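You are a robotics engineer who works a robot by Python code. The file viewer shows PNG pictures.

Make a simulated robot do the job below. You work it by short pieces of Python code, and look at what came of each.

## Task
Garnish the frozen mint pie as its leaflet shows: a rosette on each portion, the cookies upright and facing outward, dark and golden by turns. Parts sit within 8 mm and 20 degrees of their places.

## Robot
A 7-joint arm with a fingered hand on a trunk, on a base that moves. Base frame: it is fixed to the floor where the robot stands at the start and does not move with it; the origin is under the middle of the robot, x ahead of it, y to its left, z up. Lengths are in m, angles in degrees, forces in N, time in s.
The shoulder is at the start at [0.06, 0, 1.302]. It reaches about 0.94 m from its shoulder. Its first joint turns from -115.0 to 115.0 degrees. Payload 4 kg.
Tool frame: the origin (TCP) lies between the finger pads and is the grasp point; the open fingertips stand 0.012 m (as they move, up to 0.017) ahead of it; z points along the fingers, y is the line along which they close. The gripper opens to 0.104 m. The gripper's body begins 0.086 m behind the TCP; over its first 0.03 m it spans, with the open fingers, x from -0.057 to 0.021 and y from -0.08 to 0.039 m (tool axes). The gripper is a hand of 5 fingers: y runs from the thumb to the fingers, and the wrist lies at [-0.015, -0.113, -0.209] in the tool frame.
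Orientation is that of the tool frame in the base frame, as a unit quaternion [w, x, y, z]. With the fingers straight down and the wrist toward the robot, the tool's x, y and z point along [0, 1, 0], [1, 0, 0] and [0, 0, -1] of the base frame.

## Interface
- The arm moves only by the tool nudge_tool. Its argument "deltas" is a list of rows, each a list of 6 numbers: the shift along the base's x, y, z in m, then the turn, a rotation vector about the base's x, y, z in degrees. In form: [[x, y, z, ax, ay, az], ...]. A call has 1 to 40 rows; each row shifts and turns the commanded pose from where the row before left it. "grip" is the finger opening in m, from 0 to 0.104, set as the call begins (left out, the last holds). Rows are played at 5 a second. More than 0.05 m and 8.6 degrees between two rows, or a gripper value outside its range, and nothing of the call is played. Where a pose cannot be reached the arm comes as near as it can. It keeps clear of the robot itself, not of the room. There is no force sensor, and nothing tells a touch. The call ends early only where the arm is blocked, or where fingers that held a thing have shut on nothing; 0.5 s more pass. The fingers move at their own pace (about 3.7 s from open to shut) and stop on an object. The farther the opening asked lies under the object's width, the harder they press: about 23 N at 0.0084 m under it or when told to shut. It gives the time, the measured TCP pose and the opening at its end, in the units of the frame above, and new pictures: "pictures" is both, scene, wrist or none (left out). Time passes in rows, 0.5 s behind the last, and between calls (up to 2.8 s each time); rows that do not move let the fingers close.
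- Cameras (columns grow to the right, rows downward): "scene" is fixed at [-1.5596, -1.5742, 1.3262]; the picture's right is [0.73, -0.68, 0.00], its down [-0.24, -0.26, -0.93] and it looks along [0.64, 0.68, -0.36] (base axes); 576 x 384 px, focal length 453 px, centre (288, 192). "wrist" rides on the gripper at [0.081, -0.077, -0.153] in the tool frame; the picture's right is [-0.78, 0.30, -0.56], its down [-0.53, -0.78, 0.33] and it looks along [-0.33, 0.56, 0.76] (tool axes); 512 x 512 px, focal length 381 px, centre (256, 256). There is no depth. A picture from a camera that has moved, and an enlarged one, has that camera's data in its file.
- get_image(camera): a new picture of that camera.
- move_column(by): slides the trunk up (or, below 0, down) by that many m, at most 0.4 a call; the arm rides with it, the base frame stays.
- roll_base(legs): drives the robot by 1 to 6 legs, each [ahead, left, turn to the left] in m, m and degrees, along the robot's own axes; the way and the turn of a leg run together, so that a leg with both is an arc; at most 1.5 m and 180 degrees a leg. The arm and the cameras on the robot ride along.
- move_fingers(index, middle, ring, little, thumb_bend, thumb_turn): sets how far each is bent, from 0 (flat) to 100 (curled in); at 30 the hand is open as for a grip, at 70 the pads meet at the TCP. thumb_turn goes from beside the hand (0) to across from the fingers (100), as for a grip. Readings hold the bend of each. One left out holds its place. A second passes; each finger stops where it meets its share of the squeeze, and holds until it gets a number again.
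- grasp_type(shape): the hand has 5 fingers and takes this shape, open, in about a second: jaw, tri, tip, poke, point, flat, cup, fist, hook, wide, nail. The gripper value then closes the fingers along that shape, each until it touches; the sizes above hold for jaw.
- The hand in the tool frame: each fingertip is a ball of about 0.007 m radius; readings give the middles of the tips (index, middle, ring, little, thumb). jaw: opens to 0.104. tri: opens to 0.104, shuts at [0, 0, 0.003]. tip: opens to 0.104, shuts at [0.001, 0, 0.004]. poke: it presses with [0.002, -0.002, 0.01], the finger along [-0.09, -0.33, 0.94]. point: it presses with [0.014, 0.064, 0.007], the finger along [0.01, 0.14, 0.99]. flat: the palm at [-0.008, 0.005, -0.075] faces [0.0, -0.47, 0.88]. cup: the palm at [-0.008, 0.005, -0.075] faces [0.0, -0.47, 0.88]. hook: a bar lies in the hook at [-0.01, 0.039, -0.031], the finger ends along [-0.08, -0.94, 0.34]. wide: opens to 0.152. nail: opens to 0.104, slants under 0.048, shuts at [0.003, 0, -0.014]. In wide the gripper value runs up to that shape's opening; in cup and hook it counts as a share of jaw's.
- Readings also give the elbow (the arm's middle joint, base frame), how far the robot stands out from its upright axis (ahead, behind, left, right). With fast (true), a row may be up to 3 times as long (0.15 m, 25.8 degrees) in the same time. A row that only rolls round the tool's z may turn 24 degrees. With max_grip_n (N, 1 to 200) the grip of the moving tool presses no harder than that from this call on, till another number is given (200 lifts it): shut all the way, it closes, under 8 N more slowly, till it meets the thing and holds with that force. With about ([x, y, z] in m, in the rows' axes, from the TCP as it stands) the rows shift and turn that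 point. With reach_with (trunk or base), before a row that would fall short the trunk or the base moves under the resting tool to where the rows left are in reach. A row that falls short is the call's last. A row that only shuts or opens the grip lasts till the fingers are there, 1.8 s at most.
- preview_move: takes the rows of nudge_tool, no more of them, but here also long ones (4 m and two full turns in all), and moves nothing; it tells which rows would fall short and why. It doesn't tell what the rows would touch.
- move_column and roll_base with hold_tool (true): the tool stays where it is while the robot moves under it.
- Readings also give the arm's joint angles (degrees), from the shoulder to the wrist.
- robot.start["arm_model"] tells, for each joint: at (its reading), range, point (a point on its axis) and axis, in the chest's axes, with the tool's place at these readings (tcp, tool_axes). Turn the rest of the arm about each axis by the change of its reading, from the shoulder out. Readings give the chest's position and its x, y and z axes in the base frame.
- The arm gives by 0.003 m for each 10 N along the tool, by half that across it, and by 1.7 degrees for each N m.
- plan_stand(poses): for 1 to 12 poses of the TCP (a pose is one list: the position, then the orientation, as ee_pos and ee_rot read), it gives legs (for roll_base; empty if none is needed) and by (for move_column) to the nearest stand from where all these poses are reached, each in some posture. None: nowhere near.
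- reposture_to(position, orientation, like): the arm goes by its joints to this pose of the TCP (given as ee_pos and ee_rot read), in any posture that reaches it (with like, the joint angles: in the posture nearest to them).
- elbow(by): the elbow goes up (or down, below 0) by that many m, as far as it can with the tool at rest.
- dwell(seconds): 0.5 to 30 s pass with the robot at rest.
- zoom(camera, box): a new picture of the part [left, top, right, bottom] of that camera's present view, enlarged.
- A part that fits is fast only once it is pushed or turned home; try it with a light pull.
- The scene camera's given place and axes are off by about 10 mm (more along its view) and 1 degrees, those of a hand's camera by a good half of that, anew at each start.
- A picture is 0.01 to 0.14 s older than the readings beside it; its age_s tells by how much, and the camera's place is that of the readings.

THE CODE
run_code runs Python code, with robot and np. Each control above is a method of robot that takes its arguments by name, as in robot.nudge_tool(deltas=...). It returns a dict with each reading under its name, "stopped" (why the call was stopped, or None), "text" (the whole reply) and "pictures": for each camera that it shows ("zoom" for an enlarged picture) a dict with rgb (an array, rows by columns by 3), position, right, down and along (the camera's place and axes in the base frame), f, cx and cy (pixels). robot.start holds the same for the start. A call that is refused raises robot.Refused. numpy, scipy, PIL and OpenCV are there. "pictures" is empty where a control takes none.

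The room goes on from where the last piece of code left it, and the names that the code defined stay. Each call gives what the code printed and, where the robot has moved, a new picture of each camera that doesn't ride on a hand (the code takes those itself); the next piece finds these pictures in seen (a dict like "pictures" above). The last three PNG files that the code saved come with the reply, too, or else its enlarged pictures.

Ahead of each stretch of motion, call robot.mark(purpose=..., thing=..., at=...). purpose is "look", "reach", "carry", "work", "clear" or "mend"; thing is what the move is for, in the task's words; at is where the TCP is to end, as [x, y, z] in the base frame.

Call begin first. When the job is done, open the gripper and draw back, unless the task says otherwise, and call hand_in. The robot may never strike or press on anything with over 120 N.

Request:
begin()

```text
The code runs in /workdir/runs/start0.
time: 0.0
ee_pos: [0.5828, 0.1147, 1.1322]
ee_rot: [0.0, 0.707, 0.707, -0.001]
width: 0.1038
shape: jaw
bend: [30.0, 30.0, 30.0, 30.0, 30.0, 97.0]
fingertips: [[0.0059, 0.0573, 0.003], [-0.0117, 0.0584, 0.0041], [-0.0281, 0.0591, 0.0], [-0.0426, 0.0567, -0.0198], [-0.0003, -0.0593, 0.0028]]
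joint angles: [-5.7, 32.1, 10.1, 105.8, -66.2, 14.0, 73.8]
elbow: [0.2458, 0.0204, 1.5994]
trunk travel left (down, up): [-0.882, 0.108]
robot x, y, heading: [-0.0009, -0.0016, -0.0]
stands out: [0.66, 0.276, 0.276, 0.276]
chest position: [0.0026, -0.0001, 1.3019]
chest axes: [[1.0, 0.0, -0.0015], [0.0, 1.0, -0.0009], [0.0015, 0.0009, 1.0]]
at 0 s; pictures: scene
```

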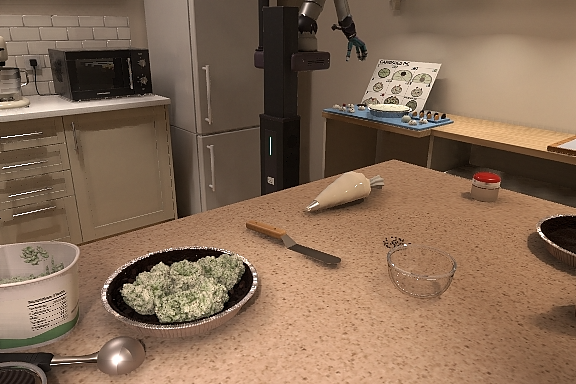

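```python
from PIL import Image
print({k:v for k,v in robot.start.items() if k!='pictures'})
def save(p,n):
    Image.fromarray(p['rgb']).save(n)
z=robot.zoom(camera='scene',box=[320,45,464,141]); save(z['pictures']['zoom'],'z1.png')
z=robot.zoom(camera='scene',box=[360,55,445,115]); save(z['pictures']['zoom'],'z2.png')
w=robot.get_image(camera='wrist'); save(w['pictures']['wrist'],'w0.png')
print({k:v for k,v in w['pictures']['wrist'].items() if k!='rgb'})
```

```text
{'stopped': None, 'text': 'time: 0.0\nee_pos: [0.5828, 0.1147, 1.1322]\nee_rot: [0.0, 0.707, 0.707, -0.001]\nwidth: 0.1038\nshape: jaw\nbend: [30.0, 30.0, 30.0, 30.0, 30.0, 97.0]\nfingertips: [[0.0059, 0.0573, 0.003], [-0.0117, 0.0584, 0.0041], [-0.0281, 0.0591, 0.0], [-0.0426, 0.0567, -0.0198], [-0.0003, -0.0593, 0.0028]]\njoint angles: [-5.7, 32.1, 10.1, 105.8, -66.2, 14.0, 73.8]\nelbow: [0.2458, 0.0204, 1.5994]\ntrunk travel left (down, up): [-0.882, 0.108]\nrobot x, y, heading: [-0.0009, -0.0016, -0.0]\nstands out: [0.66, 0.276, 0.276, 0.276]\nchest position: [0.0026, -0.0001, 1.3019]\nchest axes: [[1.0, 0.0, -0.0015], [0.0, 1.0, -0.0009], [0.0015, 0.0009, 1.0]]', 'time': 0.0, 'ee_pos': [0.5828, 0.1147, 1.1322], 'ee_rot': [0.0, 0.707, 0.707, -0.001], 'width': 0.1038, 'shape': 'jaw', 'bend': [30.0, 30.0, 30.0, 30.0, 30.0, 97.0], 'fingertips': [[0.0059, 0.0573, 0.003], [-0.0117, 0.0584, 0.0041], [-0.0281, 0.0591, 0.0], [-0.0426, 0.0567, -0.0198], [-0.0003, -0.0593, 0.0028]], 'joint angles': [-5.7, 32.1, 10.1, 105.8, -66.2, 14.0, 73.8], 'elbow': [0.2458, 0.0204, 1.5994], 'trunk travel left (down, up)': [-0.882, 0.108], 'robot x, y, heading': [-0.0009, -0.0016, -0.0], 'stands out': [0.66, 0.276, 0.276, 0.276], 'chest position': [0.0026, -0.0001, 1.3019], 'chest axes': [[1.0, 0.0, -0.0015], [0.0, 1.0, -0.0009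], [0.0015, 0.0009, 1.0]], 'arm_model': {'at': [-5.69, 32.06, 10.06, 105.83, -66.23, 14.01, 73.82], 'range': [[-112.0, 112.0], [-18.0, 155.0], [-147.0, 147.0], [2.0, 152.0], [-164.0, 164.0], [-115.0, 115.0], [-172.0, 172.0]], 'point': [[0.0582, -0.0011, -0.0998], [0.058, -0.0012, 0.0002], [0.1134, 0.0043, 0.0893], [0.2425, 0.017, 0.2971], [0.314, 0.0431, 0.215], [0.4662, 0.0986, 0.0406], [0.5084, 0.0986, -0.0152]], 'axis': [[0.0015, 0.0009, -1.0], [-0.0991, 0.9951, 0.0007], [0.5269, 0.0518, 0.8483], [-0.2451, 0.965, 0.0933], [0.6392, 0.2332, -0.7329], [-0.7659, 0.2792, -0.5792], [0.6034, 0.0008, -0.7975]], 'slides': [False, False, False, False, False, False, False], 'tcp': [0.58, 0.1138, -0.1684], 'tool_axes': [[-0.0001, 1.0, 0.0009], [1.0, 0.0001, 0.0019], [0.0019, 0.0009, -1.0]]}}
{'position': array([0.5067, 0.1965, 1.2843]), 'right': array([ 0.2956, -0.7757,  0.5575]), 'down': array([-0.7774, -0.5345, -0.3315]), 'along': array([ 0.5553, -0.3353, -0.7611]), 'f': 381.3, 'cx': 256.0, 'cy': 256.0, 'age_s': 0.028}
at 0 s; pictures: z1.png, z2.png, w0.png
```

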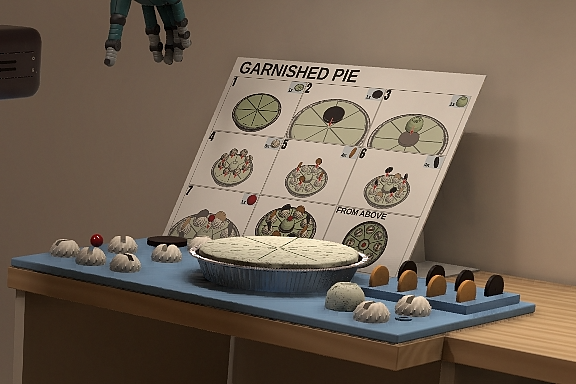

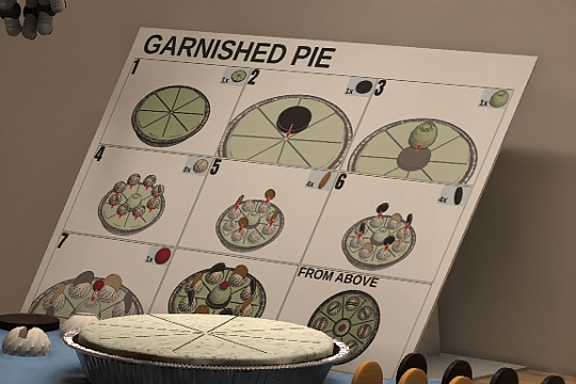

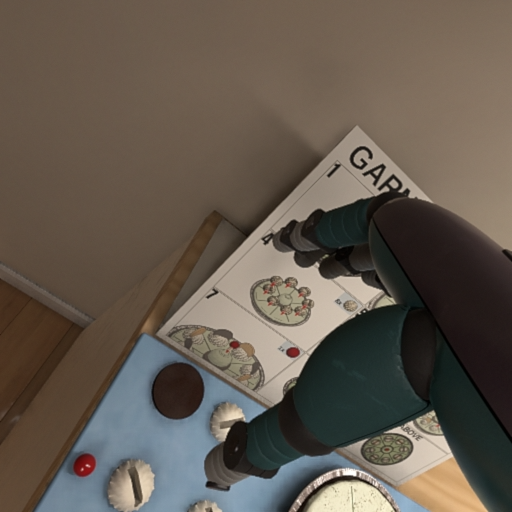

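```python
def zs(box,n,cam='scene'):
    z=robot.zoom(camera=cam,box=box)['pictures']['zoom']; save(z,n); return z
za=zs([365,60,413,92],'z1.png')
zb=zs([395,66,443,98],'z2.png')
zc=zs([360,84,420,124],'z3.png')
print({k:v for k,v in zc.items() if k!='rgb'})
```

```text
{'position': array([-1.5596, -1.5742,  1.3262]), 'right': array([ 0.7321, -0.6812,  0.    ]), 'down': array([-0.2419, -0.2601, -0.9348]), 'along': array([ 0.6367,  0.6844, -0.3552]), 'f': 4349.5, 'cx': -691.2, 'cy': 1036.8, 'age_s': 0.054}
at 0 s; pictures: z1.png, z2.png, z3.png
```

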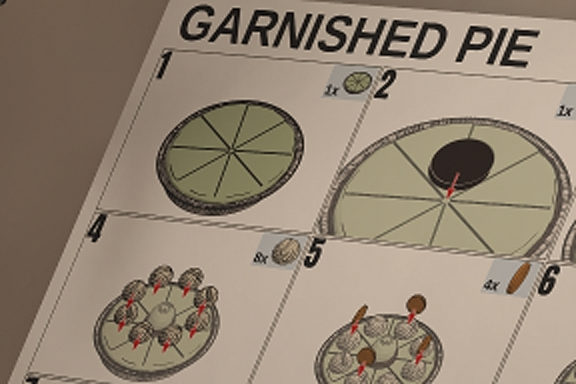

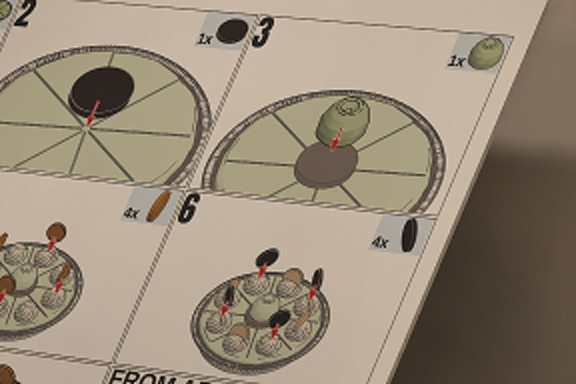

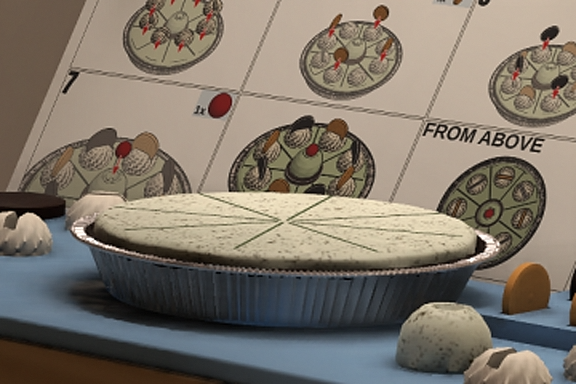

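```python
wa=zs([345,405,445,505],'z1.png','wrist')
wb=zs([160,300,310,450],'z2.png','wrist')
wc=zs([235,255,335,355],'z3.png','wrist')
```

```text
at 0 s; pictures: z1.png, z2.png, z3.png
```

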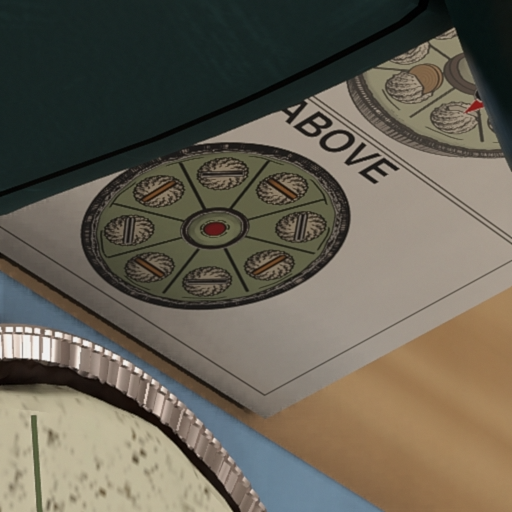

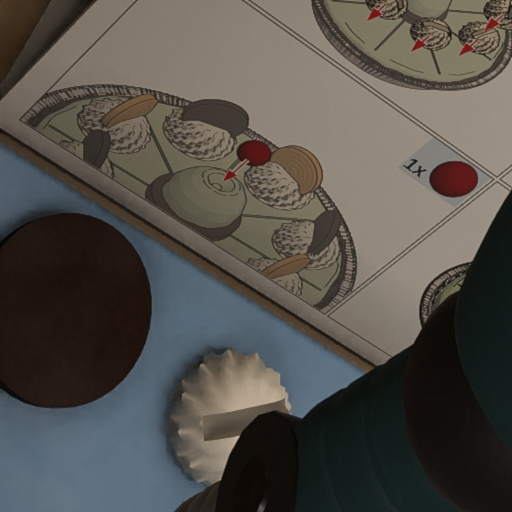

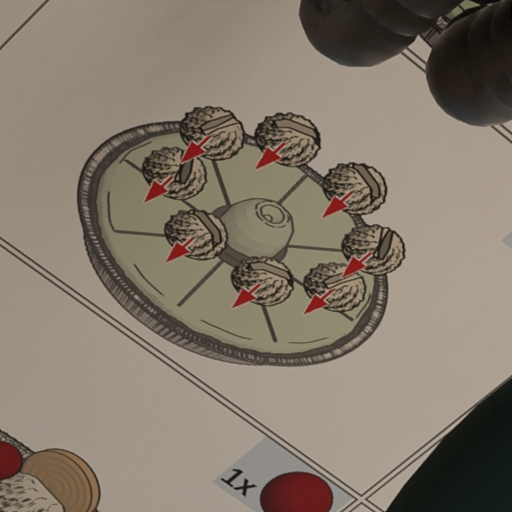

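```python
zd=zs([322,92,376,128],'z1.png')
ze=zs([396,96,456,136],'z2.png')
wd=zs([356,419,416,479],'z3.png','wrist')
```

```text
at 0 s; pictures: z1.png, z2.png, z3.png
```

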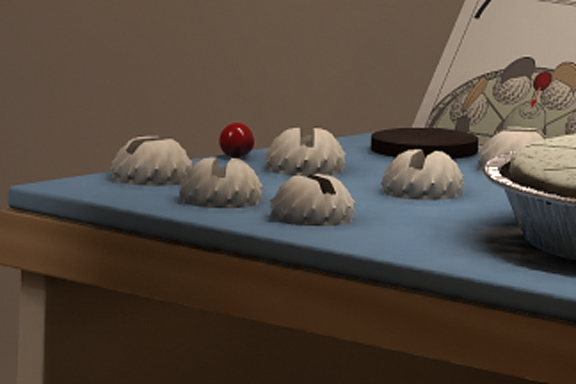

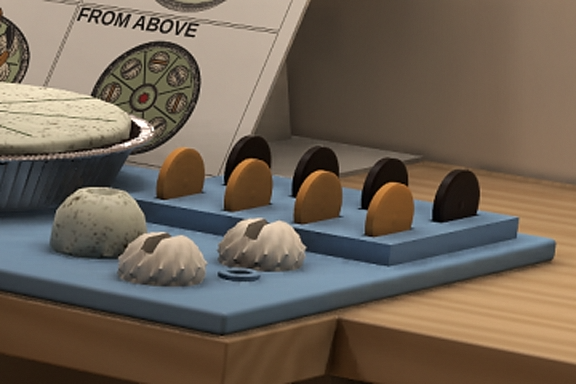

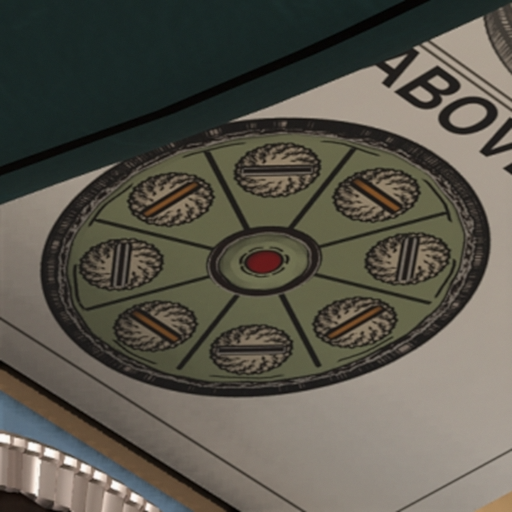

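```python
import cv2
from scipy.spatial.transform import Rotation as Rot
np.set_printoptions(precision=4,suppress=True,linewidth=150)
w0=w['pictures']['wrist']
def ray(p,u,v):
    d=np.array(p['along'])+(u-p['cx'])/p['f']*np.array(p['right'])+(v-p['cy'])/p['f']*np.array(p['down'])
    return np.array(p['position']),d/np.linalg.norm(d)
def onz(p,u,v,z):
    o,d=ray(p,u,v); return o+d*(z-o[2])/d[2]
def proj(p,X):
    d=np.array(X)-p['position']; zz=d@p['along']
    return np.stack([p['cx']+p['f']*(d@p['right'])/zz,p['cy']+p['f']*(d@p['down'])/zz],-1)
def tri(obs):
    A=np.zeros((3,3));b=np.zeros(3)
    for p,u,v in obs:
        o,d=ray(p,u,v);M=np.eye(3)-np.outer(d,d);A+=M;b+=M@o
    X=np.linalg.solve(A,b)
    return X,[np.linalg.norm(np.cross(X-ray(p,u,v)[0],ray(p,u,v)[1])) for p,u,v in obs]
print('cherry',tri([(zd,236.5,140),(w0,85,465)]))
print('disc',tri([(zd,425,136),(w0,178,390)]))
print('leaflet TL',tri([(w0,358,126),(z['pictures']['zoom'],139,27)]))
we=zs([50,412,150,512],'z1.png','wrist')
wf=zs([280,412,410,512],'z2.png','wrist')
wg=zs([120,312,260,452],'z3.png','wrist')
```

```text
cherry (array([0.4901, 0.1168, 0.8677]), [np.float64(0.023486765443925688), np.float64(0.023486765443925767)])
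disc (array([0.583 , 0.0634, 0.8706]), [np.float64(0.022962974491187258), np.float64(0.022962974491187414)])
leaflet TL (array([0.7551, 0.1014, 1.1248]), [np.float64(0.020504151830759054), np.float64(0.020504151830759078)])
at 0 s; pictures: z1.png, z2.png, z3.png
```

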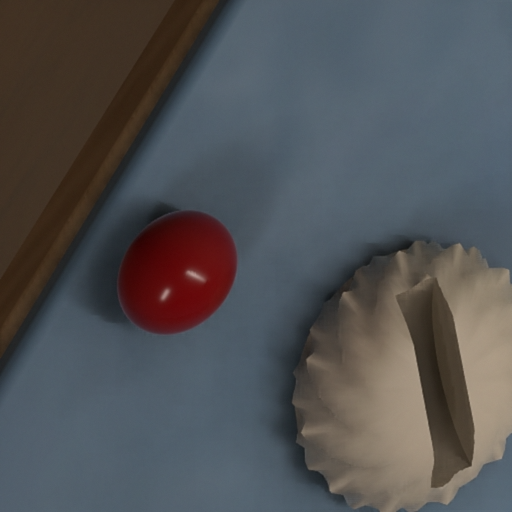

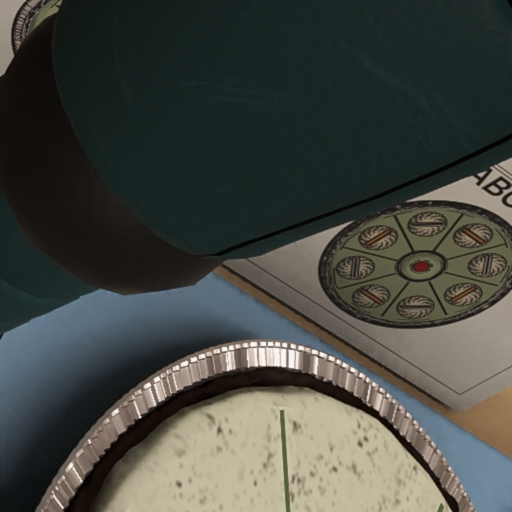

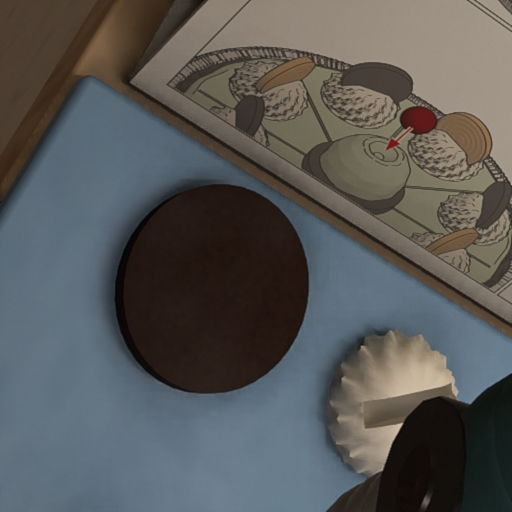

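```python
from PIL import ImageDraw
def Rq(q): return Rot.from_quat([q[1],q[2],q[3],q[0]]).as_matrix()
def tips(r): return np.array(r['ee_pos'])+np.array(r['fingertips'])@Rq(r['ee_rot']).T
def draw(p,pts,n,rad=None,scale=1):
    im=Image.fromarray(p['rgb']); 
    if scale!=1: im=im.resize((im.width*scale,im.height*scale),Image.LANCZOS)
    d=ImageDraw.Draw(im)
    for X in pts:
        u,v=proj(p,X)*scale
        r=3 if rad is None else scale*rad*p['f']/((np.array(X)-p['position'])@p['along'])
        d.ellipse([u-r,v-r,u+r,v+r],outline=(255,255,0))
    im.save(n)
r0=robot.start
zh=zs([333,33,381,65],'z1.png')
draw(zh,tips(r0),'z1.png',0.007,2)
draw(w0,tips(r0),'z2.png',0.007,2)
print(tips(r0)); print(proj(zh,tips(r0)))
print(w.keys())
```

```text
[[0.6401 0.1206 1.1291]
 [0.6412 0.103  1.128 ]
 [0.6419 0.0866 1.1322]
 [0.6395 0.0721 1.152 ]
 [0.5235 0.1144 1.1295]]
[[402.3013 277.8758]
 [432.8008 282.0921]
 [461.7312 274.9626]
 [485.9297 233.512 ]
 [258.4577 290.4416]]
dict_keys(['stopped', 'text', 'taken', 'pictures'])
at 0 s; pictures: z1.png, z2.png
```

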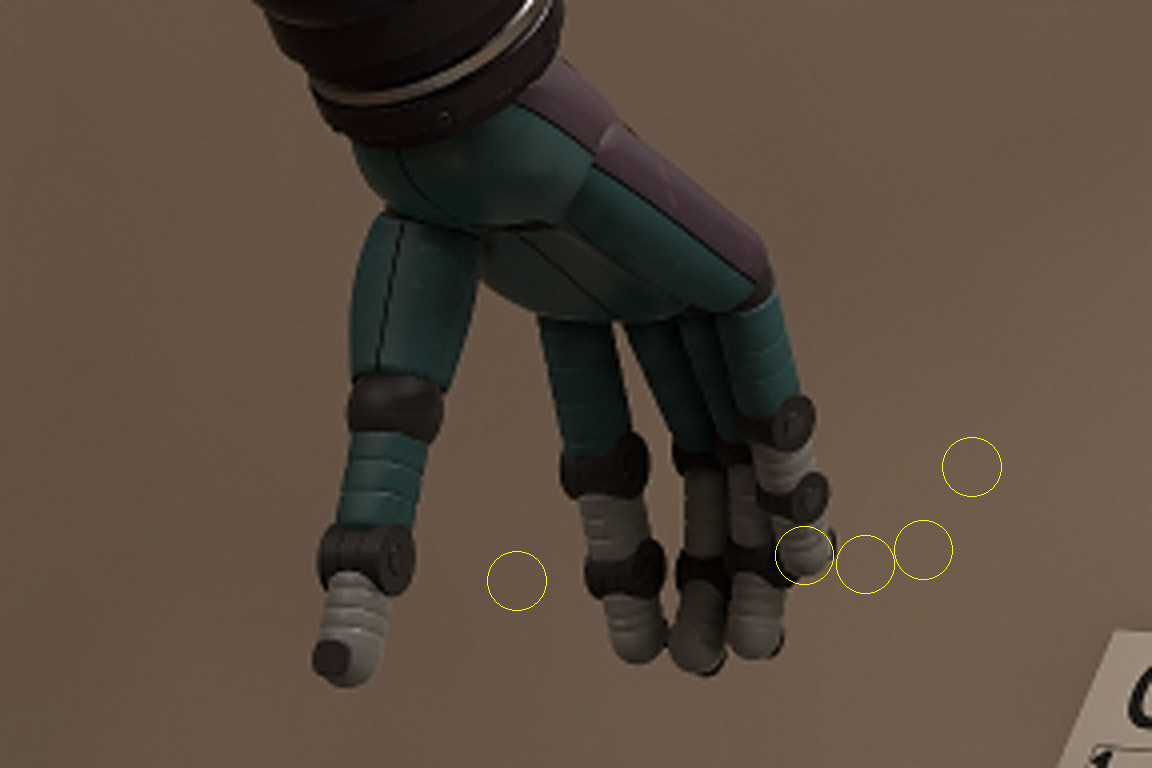

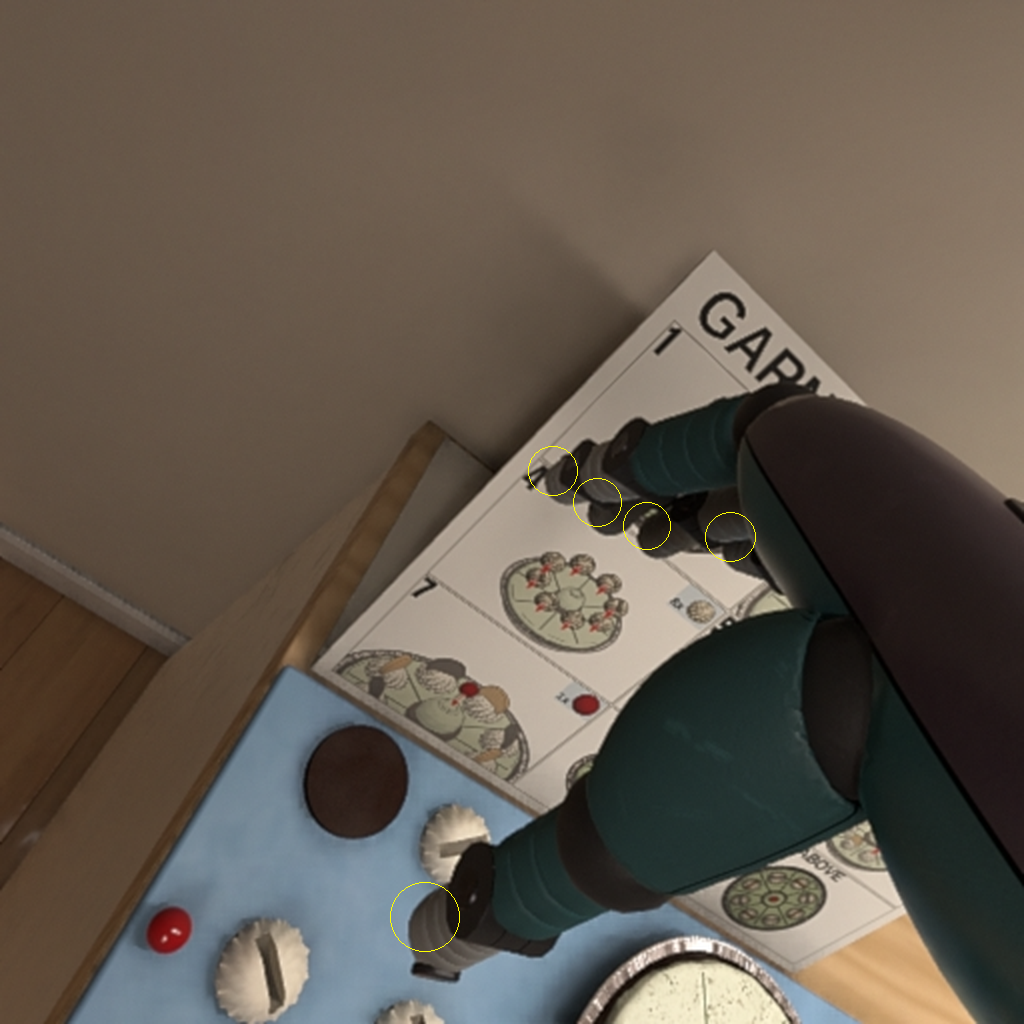

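```python
def grid(p,n,step=50,scale=2):
    im=Image.fromarray(p['rgb']); im=im.resize((im.width*scale,im.height*scale),Image.LANCZOS)
    d=ImageDraw.Draw(im)
    for x in range(0,p['rgb'].shape[1],step):
        for y in range(0,p['rgb'].shape[0],step):
            d.line([x*scale-3,y*scale,x*scale+3,y*scale],fill=(255,255,0)); d.line([x*scale,y*scale-3,x*scale,y*scale+3],fill=(255,255,0))
    im.save(n)
def big(p,n,scale=2,g=1.0):
    a=(255*(p['rgb']/255.)**g).astype(np.uint8)
    im=Image.fromarray(a); im.resize((im.width*scale,im.height*scale),Image.LANCZOS).save(n)
wh=zs([260,190,388,318],'z1.png','wrist'); big(wh,'z1.png',2,0.6)
wi=zs([180,410,280,510],'z2.png','wrist'); big(wi,'z2.png',2,0.6)
zl=zs([322,50,457,140],'z3.png'); big(zl,'z3.png',2,0.8)
```

```text
at 0 s; pictures: z1.png, z2.png, z3.png
```

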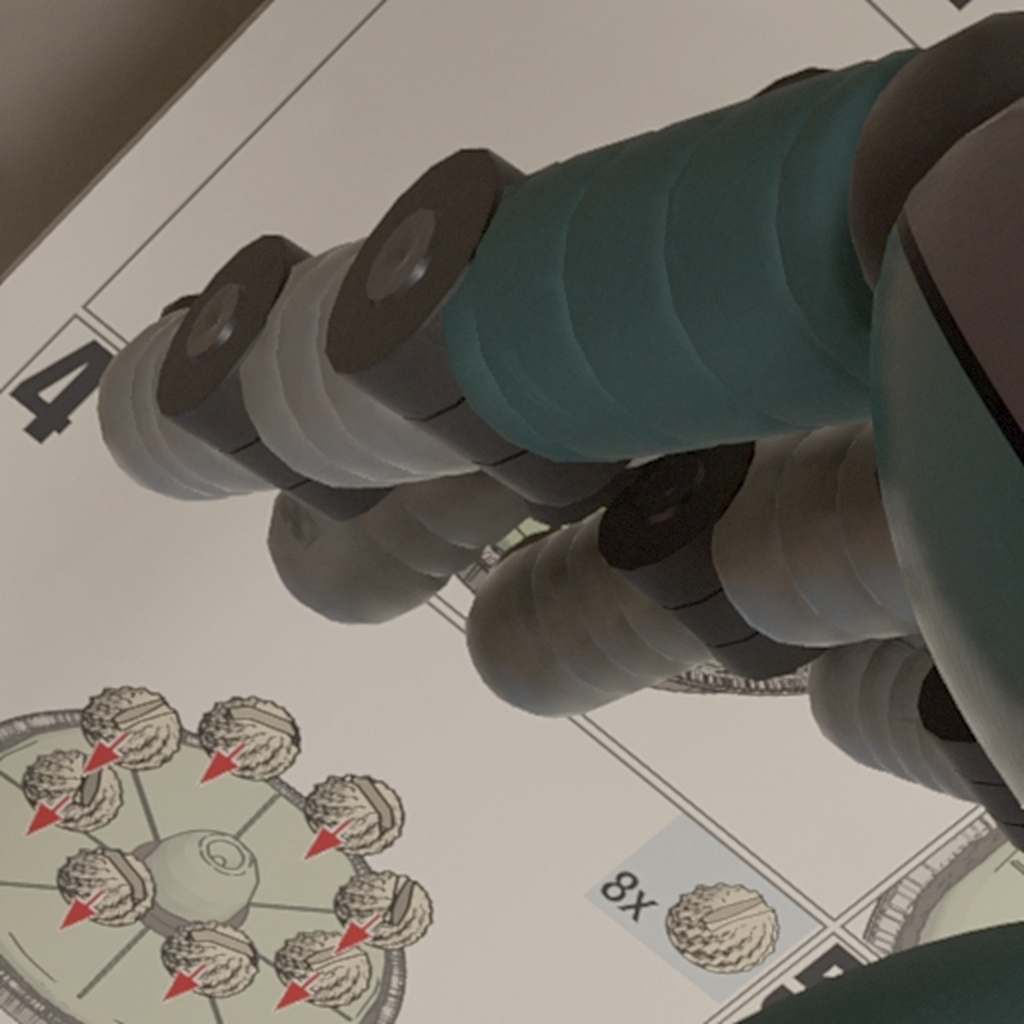

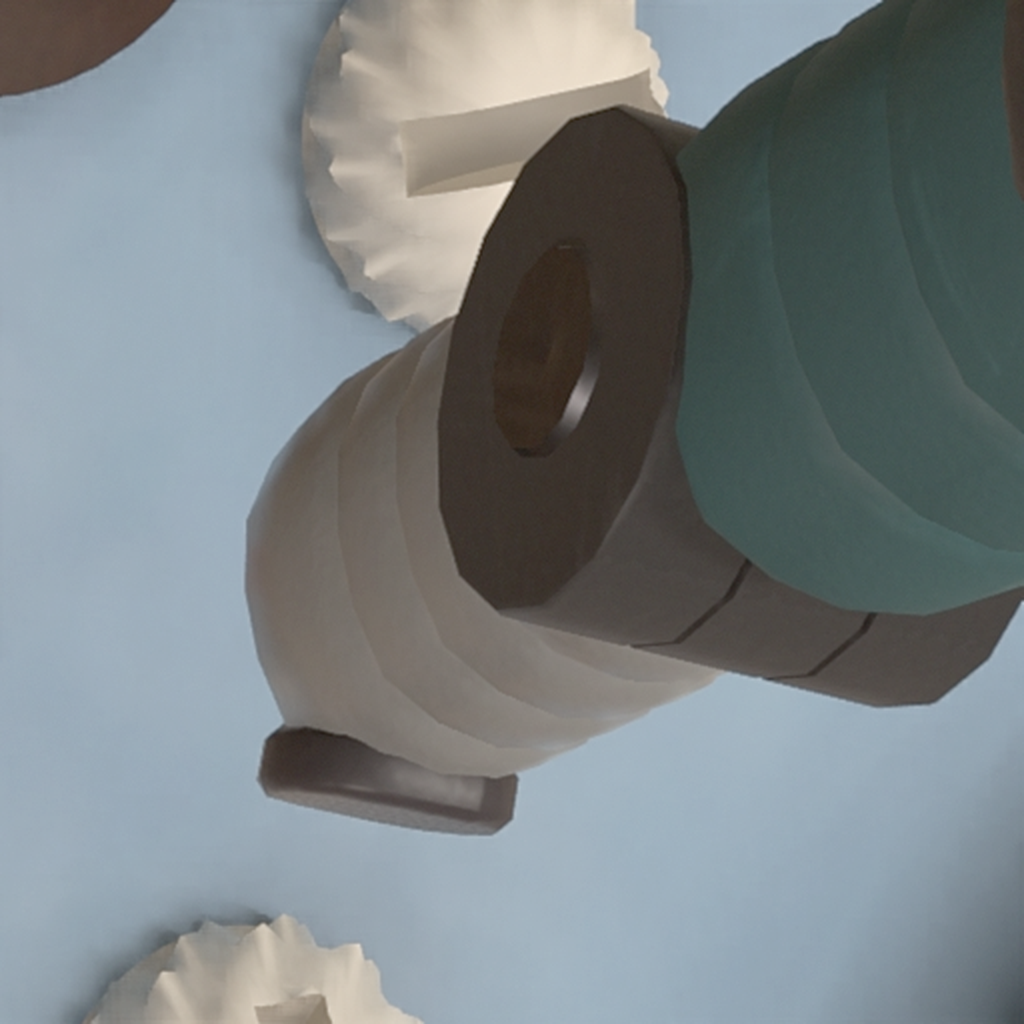

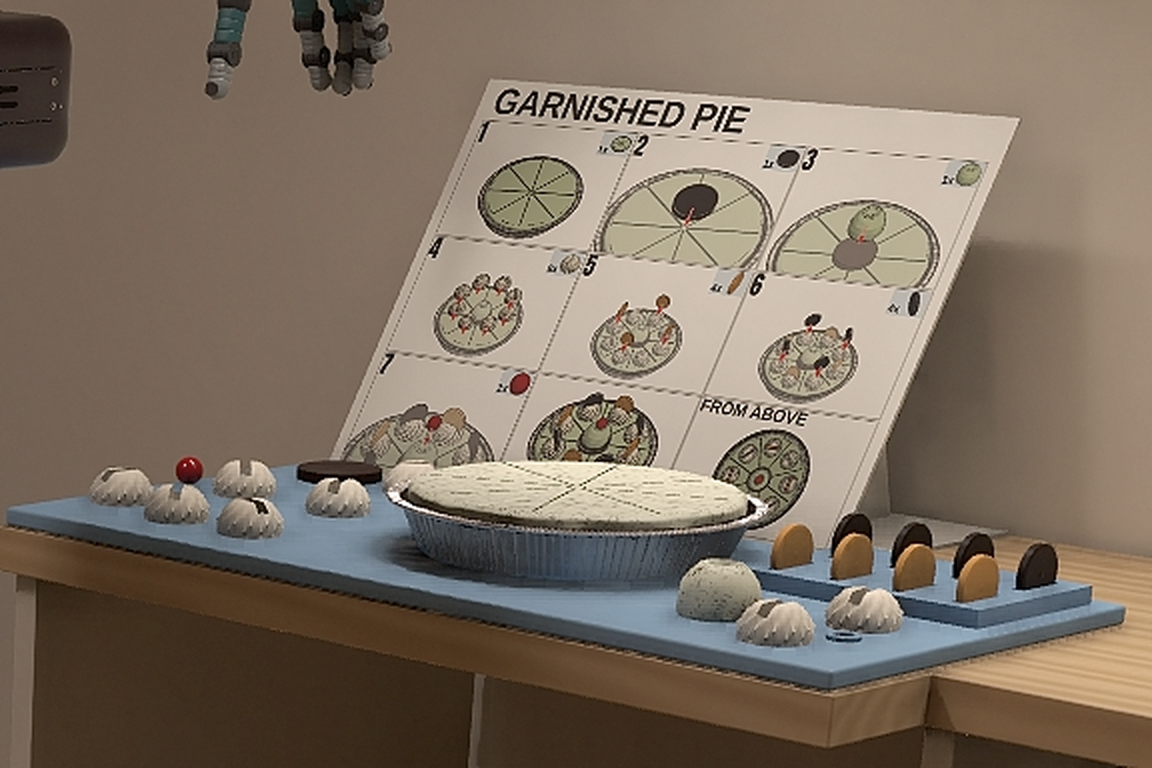

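```python
from scipy.optimize import least_squares
def iswrist(p): return p['position'][0]>-1
def corr(p,c):
    M=np.stack([p['right'],p['down'],p['along']],1); U,_,Vt=np.linalg.svd(M); M=U@Vt
    q=dict(p); q['position']=np.array(p['position'])+M@c[:3]
    M2=M@Rot.from_rotvec(c[3:6]).as_matrix()
    q['right'],q['down'],q['along']=M2.T
    return q
T=tips(r0)
known=[(T[0],wh,95,204,.0006),(T[1],wh,178.5,267.5,.0006),(T[2],wh,277.5,314,.0006),(T[3],wh,445,345,.001),(T[4],wi,223.5,284,.0006),
(T[4],zh,173.5,328.5,.001),(T[0],zh,318.5,318.5,.001),(T[1],zh,348.5,323.5,.001),(T[2],zh,377.5,316,.001),(T[3],zh,401.5,274.5,.001)]
pts={'cherry':[(we,177.5,272),(zd,236.5,140)],'disc':[(wg,215.5,287.5),(zd,425,136)],'TL':[(w0,357.5,125.5),(zl,245.5,40)],
'ic7':[(wb,453,179),(zc,220,104)],'above':[(wd,263,261),(zc,489,213)],'ch7':[(wb,254,153),(zc,123,150)],'ic4':[(wh,361,464),(za,286,252)]}
CW=np.zeros(6);CS=np.zeros(6)
def C(p): return corr(p,CW if iswrist(p) else CS)
def solve(verbose=True):
    global CW,CS,P
    names=list(pts)
    x0=np.concatenate([CW,CS]+[tri([(C(p),u,v) for p,u,v in pts[n]])[0] for n in names])
    def e(q,X,u,v): return (proj(q,X)-[u,v])/q['f']*((X-q['position'])@q['along'])
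    def f(x):
        cw,cs=x[:6],x[6:12]; r=[cw[:3]/.004,cw[3:]/np.radians(.5),cs[:3]/.012,cs[3:]/np.radians(1)]
        cache={}
        def g(p):
            if id(p) not in cache: cache[id(p)]=corr(p,cw if iswrist(p) else cs)
            return cache[id(p)]
        for X,p,u,v,s in known: r.append(e(g(p),X,u,v)/s)
        for i,n in enumerate(names):
            for p,u,v in pts[n]: r.append(e(g(p),x[12+3*i:15+3*i],u,v)/.0007)
        return np.concatenate(r)
    s=least_squares(f,x0,x_scale=.001,loss='soft_l1')
    CW,CS=s.x[:6],s.x[6:12]; P={n:s.x[12+3*i:15+3*i] for i,n in enumerate(names)}
    if verbose:
        print('CW',CW[:3],np.degrees(CW[3:]),'CS',CS[:3],np.degrees(CS[3:]))
        for n in names: print(n,P[n],[round(1000*np.linalg.norm(e(C(p),P[n],u,v)),1).item() for p,u,v in pts[n]])
        print('known',[round(1000*np.linalg.norm(e(C(p),X,u,v)),1).item() for X,p,u,v,s_ in known])
solve()
zb0=P['disc'][2]-0.007
for n,(u,v) in dict(c1=(8,509),c2=(832,675),c3=(1124,607)).items(): print(n,onz(C(zl),u/2,v/2,zb0))
print('c4',onz(C(wg),86,76,zb0))
print('pie',[onz(C(zc),283,220,zb0+h) for h in (.035,.04,.045)])
print('disc d',107/zd['f']*((P['disc']-zd['position'])@zd['along']),'cherry d',35/zd['f']*((P['cherry']-zd['position'])@zd['along']),'rosette',83/zd['f']*((P['cherry']-zd['position'])@zd['along']))
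```

```text
CW [-0.0046 -0.0038 -0.0012] [-0.1292  0.1661 -0.1096] CS [0.0028 0.0037 0.0045] [ 0.4106  0.887  -0.2853]
cherry [0.5057 0.1066 0.8812] [0.4, 0.4]
disc [0.5976 0.0506 0.8804] [0.5, 0.5]
TL [0.7925 0.088  1.1258] [0.2, 0.2]
ic7 [ 0.6759 -0.0367  0.9402] [0.3, 0.2]
above [ 0.6417 -0.2479  0.9061] [0.0, 0.0]
ch7 [0.6618 0.0209 0.9075] [0.3, 0.3]
ic4 [ 0.7196 -0.0397  1.0157] [0.0, 0.0]
known [0.3, 0.3, 0.2, 1.0, 0.5, 0.7, 0.3, 0.3, 0.2, 0.2]
c1 [0.334  0.117  0.8734]
c2 [ 0.2995 -0.5112  0.8734]
c3 [ 0.5938 -0.5262  0.8734]
c4 [0.6362 0.1121 0.8734]
pie [array([ 0.5203, -0.1922,  0.9084]), array([ 0.4952, -0.2089,  0.9134]), array([ 0.47  , -0.2256,  0.9184])]
disc d 0.05853621862257591 cherry d 0.018999441394715547 rosette 0.04505581816461115
at 0 s; pictures: none, as the robot has not moved
```

```python
R0=np.array([[0,1,0],[1,0,0],[0,0,-1.]]).T
def Ry(yaw): return Rot.from_euler('z',yaw,degrees=True).as_matrix()@R0
cur=np.array(r0['ee_pos'])
for name,X in dict(disc=[.598,.05,.89],ros=[.40,.0,.89],pie=[.48,-.21,.93],cook=[.52,-.47,.91],scoop=[.38,-.42,.89]).items():
    for yaw in (-150,-120,-90,-60,0,60,90,120,150):
        d=np.array(X)-cur
        pr=robot.preview_move(deltas=[[*d,0,0,yaw]])
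        print(name,yaw,pr['text'][:260].replace('\n',' '))
print(pr.keys())
def ortho(p,z,x0,x1,y0,y1,res=0.0005,cal=True):
    q=C(p) if cal else p
    xs=np.arange(x1,x0,-res); ys=np.arange(y1,y0,-res)
    X,Y=np.meshgrid(xs,ys,indexing='ij'); G=np.stack([X,Y,np.full_like(X,z)],-1)
    uv=(proj(q,G)-0.5).astype(np.float32)
    return cv2.remap(p['rgb'],uv[...,0],uv[...,1],cv2.INTER_CUBIC)
Image.fromarray(ortho(w0,.880,.44,.68,-.22,.16,.0004)).save('o.png')
```

```text
e last pose, as now bent (base frame): [[0.544, 0.074, 0.887], [0.552, 0.089, 0.886], [0.56, 0.104, 0.89], [0.57, 0.116, 0.909], [0.649, 0.021, 0.888]]
ros -150 every row is in reach fingertips at the last pose, as now bent (base frame): [[0.352, -0.034, 0.887], [0.343, -0.02, 0.886], [0.334, -0.005, 0.89], [0.329, 0.009, 0.909], [0.451, 0.03, 0.888]]
ros -120 every row is in reach fingertips at the last pose, as now bent (base frame): [[0.376, -0.053, 0.887], [0.36, -0.045, 0.886], [0.346, -0.037, 0.89], [0.334, -0.028, 0.909], [0.429, 0.051, 0.888]]
ros -90 every row is in reach fingertips at the last pose, as now bent (base frame): [[0.405, -0.058, 0.887], [0.388, -0.059, 0.886], [0.371, -0.059, 0.89], [0.356, -0.057, 0.909], [0.399, 0.059, 0.888]]
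ros -60 every row is in reach fingertips at the last pose, as now bent (base frame): [[0.434, -0.047, 0.887], [0.419, -0.056, 0.886], [0.405, -0.065, 0.89], [0.391, -0.071, 0.909], [0.37, 0.051, 0.888]]
ros 0 every row is in reach fingertips at the last pose, as now bent (base frame): [[0.457, 0.006, 0.887], [0.458, -0.011, 0.886], [0.458, -0.028, 0.89], [0.456, -0.043, 0.909], [0.34, 0.0, 0.888]]
ros 60 every row is in reach fingertips at the last pose, as now bent (base frame): [[0.423, 0.053, 0.887], [0.439, 0.046, 0.886], [0.453, 0.037, 0.89], [0.465, 0.028, 0.909], [0.37, -0.051, 0.888]]
ros 90 every row is in reach fingertips at the last pose, as now bent (base frame): [[0.393, 0.058, 0.887], [0.41, 0.059, 0.886], [0.427, 0.059, 0.89], [0.442, 0.057, 0.909], [0.399, -0.059, 0.888]]
ros 120 every row is in reach fingertips at the last pose, as now bent (base frame): [[0.365, 0.047, 0.887], [0.38, 0.057, 0.886], [0.394, 0.065, 0.89], [0.408, 0.071, 0.909], [0.429, -0.051, 0.888]]
ros 150 every row is in reach fingertips at the last pose, as now bent (base frame): [[0.346, 0.024, 0.887], [0.354, 0.039, 0.886], [0.362, 0.054, 0.89], [0.372, 0.066, 0.909], [0.451, -0.029, 0.888]]
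pie -150 every row is in reach fingertips at the last pose, as now bent (base frame): [[0.432, -0.244, 0.927], [0.423, -0.23, 0.926], [0.414, -0.215, 0.93], [0.409, -0.201, 0.949], [0.531, -0.18, 0.928]]
pie -120 every row is in reach fingertips at the last pose, as now bent (base frame): [[0.456, -0.263, 0.927], [0.44, -0.255, 0.926], [0.426, -0.247, 0.93], [0.414, -0.238, 0.949], [0.509, -0.159, 0.928]]
pie -90 every row is in reach fingertips at the last pose, as now bent (base frame): [[0.485, -0.268, 0.927], [0.468, -0.269, 0.926], [0.451, -0.269, 0.93], [0.436, -0.267, 0.949], [0.479, -0.151, 0.928]]
pie -60 every row is in reach fingertips at the last pose, as now bent (base frame): [[0.514, -0.257, 0.927], [0.499, -0.266, 0.926], [0.485, -0.275, 0.93], [0.471, -0.281, 0.949], [0.45, -0.159, 0.928]]
pie 0 every row is in reach fingertips at the last pose, as now bent (base frame): [[0.537, -0.204, 0.927], [0.538, -0.221, 0.926], [0.538, -0.238, 0.93], [0.536, -0.253, 0.949], [0.42, -0.21, 0.928]]
pie 60 every row is in reach fingertips at the last pose, as now bent (base frame): [[0.503, -0.157, 0.927], [0.519, -0.164, 0.926], [0.533, -0.173, 0.93], [0.545, -0.182, 0.949], [0.45, -0.261, 0.928]]
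pie 90 every row is in reach fingertips at the last pose, as now bent (base frame): [[0.473, -0.152, 0.927], [0.49, -0.151, 0.926], [0.507, -0.151, 0.93], [0.522, -0.153, 0.949], [0.479, -0.269, 0.928]]
pie 120 every row is in reach fingertips at the last pose, as now bent (base frame): [[0.445, -0.163, 0.927], [0.46, -0.153, 0.926], [0.474, -0.145, 0.93], [0.488, -0.139, 0.949], [0.509, -0.261, 0.928]]
pie 150 every row is in reach fingertips at the last pose, as now bent (base frame): [[0.426, -0.186, 0.927], [0.434, -0.171, 0.926], [0.442, -0.156, 0.93], [0.452, -0.144, 0.949], [0.531, -0.239, 0.928]]
cook -150 would fall short: row 1 (row 1: joint 4 at its end (1 is at the shoulder); short by 0.004 m and 1.0 degrees; the last pose is in reach with the trunk moved by -0.05 m; with reach_with the robot looks for a place from which the rows are in reach) fingertips at 
cook -120 every row is in reach fingertips at the last pose, as now bent (base frame): [[0.496, -0.523, 0.907], [0.48, -0.515, 0.906], [0.466, -0.507, 0.91], [0.454, -0.498, 0.929], [0.549, -0.419, 0.908]]
cook -90 every row is in reach fingertips at the last pose, as now bent (base frame): [[0.525, -0.528, 0.907], [0.508, -0.529, 0.906], [0.491, -0.529, 0.91], [0.476, -0.527, 0.929], [0.519, -0.411, 0.908]]
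cook -60 every row is in reach fingertips at the last pose, as now bent (base frame): [[0.554, -0.517, 0.907], [0.539, -0.526, 0.906], [0.525, -0.535, 0.91], [0.511, -0.541, 0.929], [0.49, -0.419, 0.908]]
cook 0 every row is in reach fingertips at the last pose, as now bent (base frame): [[0.577, -0.464, 0.907], [0.578, -0.481, 0.906], [0.578, -0.498, 0.91], [0.576, -0.513, 0.929], [0.46, -0.47, 0.908]]
cook 60 would fall short: row 1 (row 1: joint 4 at its end (1 is at the shoulder); short by 0.035 m and 3.0 degrees; no clear posture reaches the last pose from here; it does with the base 0.071 m ahead and -0.071 to the left; it does with the tool turned by [-15.0, -
cook 90 would fall short: row 1 (row 1: joint 4 at its end (1 is at the shoulder); short by 0.084 m and 12.0 degrees; no clear posture reaches the last pose from here; it does with the base 0.0 m ahead and -0.2 to the left; with reach_with the robot looks for a place 
cook 120 would fall short: row 1 (row 1: joint 4 at its end (1 is at the shoulder); short by 0.119 m and 22.0 degrees; no clear posture reaches the last pose from here; it does with the base 0.141 m ahead and -0.141 to the left; with reach_with the robot looks for a pl
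cook 150 would fall short: row 1 (row 1: joint 4 at its end (1 is at the shoulder); short by 0.143 m and 34.0 degrees; no clear posture reaches the last pose from here; it does with the base 0.141 m ahead and -0.141 to the left; with reach_with the robot looks for a pl
scoop -150 every row is in reach fingertips at the last pose, as now bent (base frame): [[0.332, -0.454, 0.887], [0.323, -0.44, 0.886], [0.314, -0.425, 0.89], [0.309, -0.411, 0.909], [0.431, -0.39, 0.888]]
scoop -120 every row is in reach fingertips at the last pose, as now bent (base frame): [[0.356, -0.473, 0.887], [0.34, -0.465, 0.886], [0.326, -0.457, 0.89], [0.314, -0.448, 0.909], [0.409, -0.369, 0.888]]
scoop -90 every row is in reach fingertips at the last pose, as now bent (base frame): [[0.385, -0.478, 0.887], [0.368, -0.479, 0.886], [0.351, -0.479, 0.89], [0.336, -0.477, 0.909], [0.379, -0.361, 0.888]]
scoop -60 every row is in reach fingertips at the last pose, as now bent (base frame): [[0.414, -0.467, 0.887], [0.399, -0.476, 0.886], [0.385, -0.485, 0.89], [0.371, -0.491, 0.909], [0.35, -0.369, 0.888]]
scoop 0 every row is in reach fingertips at the last pose, as now bent (base frame): [[0.437, -0.414, 0.887], [0.438, -0.431, 0.886], [0.438, -0.448, 0.89], [0.436, -0.463, 0.909], [0.32, -0.42, 0.888]]
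scoop 60 every row is in reach fingertips at the last pose, as now bent (base frame): [[0.403, -0.367, 0.887], [0.419, -0.374, 0.886], [0.433, -0.383, 0.89], [0.445, -0.392, 0.909], [0.35, -0.471, 0.888]]
scoop 90 every row is in reach fingertips at the last pose, as now bent (base frame): [[0.373, -0.362, 0.887], [0.39, -0.361, 0.886], [0.407, -0.361, 0.89], [0.422, -0.363, 0.909], [0.379, -0.479, 0.888]]
scoop 120 every row is in reach fingertips at the last pose, as now bent (base frame): [[0.345, -0.373, 0.887], [0.36, -0.363, 0.886], [0.374, -0.355, 0.89], [0.388, -0.349, 0.909], [0.409, -0.471, 0.888]]
scoop 150 would fall short: row 1 (row 1: joint 7 at its end (1 is at the shoulder); short by 0.014 m and 4.0 degrees; another posture of the arm reaches the last pose; with reach_with the robot looks for a place from which the rows are in reach) fingertips at the last 
dict_keys(['stopped', 'text', 'would fall short', 'fingertips at the last pose, as now bent (base frame)', 'pictures'])
at 0 s; pictures: scene, o.png
```

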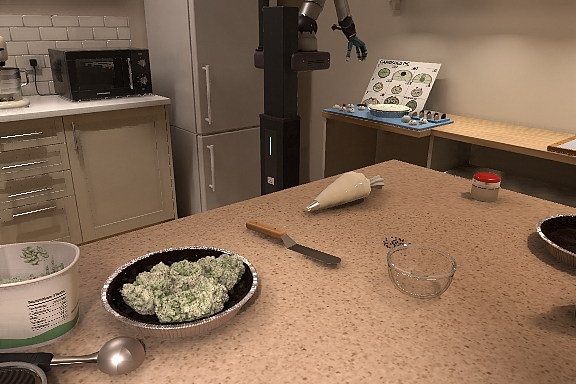

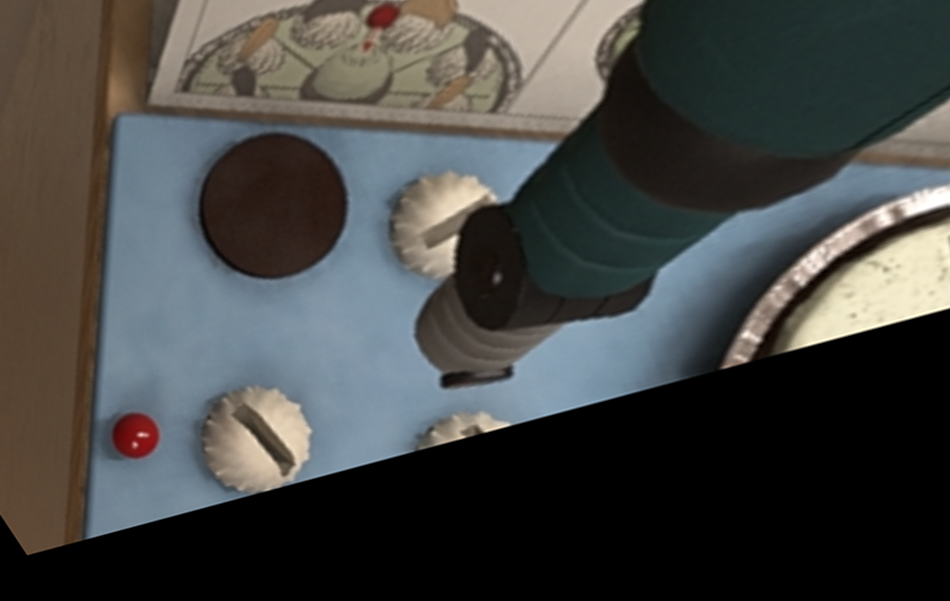

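```python
S={'r':r0}
LOG=[]
def pose():
    r=S['r']; return np.array(r['ee_pos']),Rq(r['ee_rot'])
def yaw_of(R): return np.degrees(np.arctan2(R[1,1],R[0,1]))
def rep(r):
    S['r']=r; LOG.append(r)
    p,R=pose()
    print('t',r['time'],'pos',p,'yaw %.1f'%yaw_of(R),'z-axis',R[:,2],'w',r['width'],'stopped',r['stopped'])
    print('  bend',r['bend'],'tips',r['fingertips']); print('  joints',r['joint angles'])
    return r
def rows_for(wps,Rt=None,vmax=0.045,amax=8.0,blend=0.03,rot=(0.0,1.0),vend=0.012,vstart=0.012,acc=0.014,dyaw=None):
    p0,Rc=pose(); W=[p0]+[np.array(x,float) for x in wps]
    path=[W[0]]
    for i in range(1,len(W)-1):
        a,b,c=W[i-1],W[i],W[i+1]; la,lc=np.linalg.norm(b-a),np.linalg.norm(c-b)
        s=b+(a-b)/la*min(blend,la*.5); e=b+(c-b)/lc*min(blend,lc*.5)
        for t in np.linspace(0,1,15): path.append((1-t)**2*s+2*t*(1-t)*b+t*t*e)
    path.append(W[-1]); path=np.array(path)
    sl=np.r_[0,np.cumsum(np.linalg.norm(np.diff(path,axis=0),axis=1))]; L=max(sl[-1],1e-6)
    if Rt is None: Rt=Rc
    if dyaw is None: dyaw=yaw_of(Rt)-yaw_of(Rc)
    Rz=lambda a:Rot.from_euler('z',a,degrees=True)
    rest=(Rot.from_matrix(Rc).inv()*Rz(-dyaw)*Rot.from_matrix(Rt)).as_rotvec()
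    ang=abs(dyaw)+np.degrees(np.linalg.norm(rest))
    N=600; s=np.linspace(0,L,N+1)
    u=np.clip((s/L-rot[0])/(rot[1]-rot[0]),0,1); u=0.5*u+0.5*(3*u*u-2*u**3)
    sm=(s[1:]+s[:-1])/2
    v=np.minimum(vmax,np.minimum(np.sqrt(vstart**2*.5+2*acc*sm),np.sqrt(vend**2*.25+acc*(L-sm))))
    dt=np.maximum(np.diff(s)/v,np.diff(u)*ang/amax)
    t=np.r_[0,np.cumsum(dt)]; n=max(1,int(np.ceil(t[-1])))
    sk=np.interp(np.linspace(0,t[-1],n+1),t,s); uk=np.interp(sk,s,u)
    pk=np.stack([np.interp(sk,sl,path[:,j]) for j in range(3)],1)
    Rk=[Rz(dyaw*a)*Rot.from_matrix(Rc)*Rot.from_rotvec(rest*a) for a in uk]
    return [[*map(float,pk[i+1]-pk[i]),*map(float,np.degrees((Rk[i+1]*Rk[i].inv()).as_rotvec()))] for i in range(n)]
def go(wps,Rt=None,grip=None,gn=None,**k):
    rows=rows_for(wps,Rt,**k)
    pr=robot.preview_move(deltas=rows)
    if pr['would fall short']: print('PREVIEW',pr['text']); raise RuntimeError('short')
    a={}
    if grip is not None: a['grip']=float(grip)
    if gn is not None: a['max_grip_n']=gn
    r=robot.nudge_tool(deltas=rows,pictures='wrist',**a); print(len(rows),'rows'); rep(r)
    return r['pictures']['wrist']
print(pr['would fall short'], robot.preview_move(deltas=[[0,0,-.01,0,0,0]])['would fall short'])
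robot.mark(purpose='reach',thing='chocolate disc',at=[0.598,0.051,0.889])
rep(robot.grasp_type(shape='tri'))
w1=go([[0.585,0.07,1.02]],Ry(-55),grip=0.072)
big(w1,'a.png')
```

```text
Traceback (most recent call last):
  File "code10", line 46, in <module>
    print(pr['would fall short'], robot.preview_move(deltas=[[0,0,-.01,0,0,0]])['would fall short'])
                                  ~~~~~~~~~~~~~~~~~~~~~~~~~~~~~~~~~~~~~~~~~~~~~^^^^^^^^^^^^^^^^^^^^
KeyError: 'would fall short'
at 0 s; pictures: scene
```

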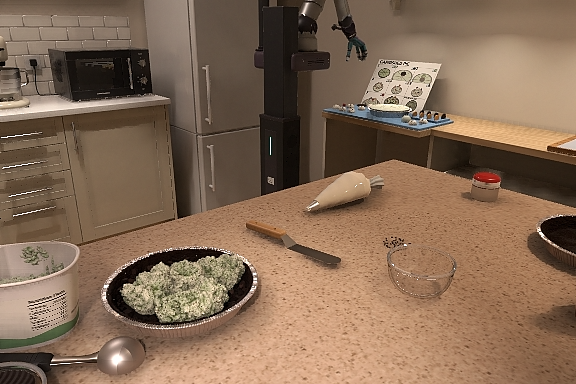

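```python
def go(wps,Rt=None,grip=None,gn=None,**k):
    rows=rows_for(wps,Rt,**k)
    pr=robot.preview_move(deltas=rows)
    if pr.get('would fall short'): print('PREVIEW',pr['text']); raise RuntimeError('short')
    a={}
    if grip is not None: a['grip']=float(grip)
    if gn is not None: a['max_grip_n']=gn
    r=robot.nudge_tool(deltas=rows,pictures='wrist',**a); print(len(rows),'rows'); rep(r)
    return r['pictures']['wrist']
robot.mark(purpose='reach',thing='chocolate disc',at=[0.598,0.051,0.889])
rep(robot.grasp_type(shape='tri'))
w1=go([[0.585,0.07,1.02]],Ry(-55),grip=0.072)
big(w1,'a.png')
```

```text
t 0.9 pos [0.5826 0.1143 1.1326] yaw -0.0 z-axis [-0.0014 -0.0014 -1.    ] w 0.1025 stopped None
  bend [31.0, 30.0, 92.0, 92.0, 30.0, 97.0] tips [[0.0089, 0.0577, 0.0029], [-0.009, 0.0591, 0.0034], [-0.0255, -0.0081, -0.0516], [-0.0372, -0.0089, -0.0548], [-0.0003, -0.0593, 0.0028]]
  joints [-5.5, 32.0, 10.3, 105.8, -66.0, 14.1, 73.5]
9 rows
t 4.0 pos [0.5855 0.0705 1.0202] yaw -55.1 z-axis [ 0.0013  0.0025 -1.    ] w 0.0716 stopped None
  bend [42.0, 42.0, 95.0, 96.0, 43.0, 99.0] tips [[0.0096, 0.0428, 0.0039], [-0.0088, 0.043, 0.004], [-0.0245, -0.0066, -0.0562], [-0.0356, -0.0082, -0.0607], [-0.0003, -0.0434, 0.0028]]
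  joints [-23.4, 51.8, -6.0, 94.2, -56.2, 37.8, 121.9]
at 4 s; pictures: scene, a.png
```

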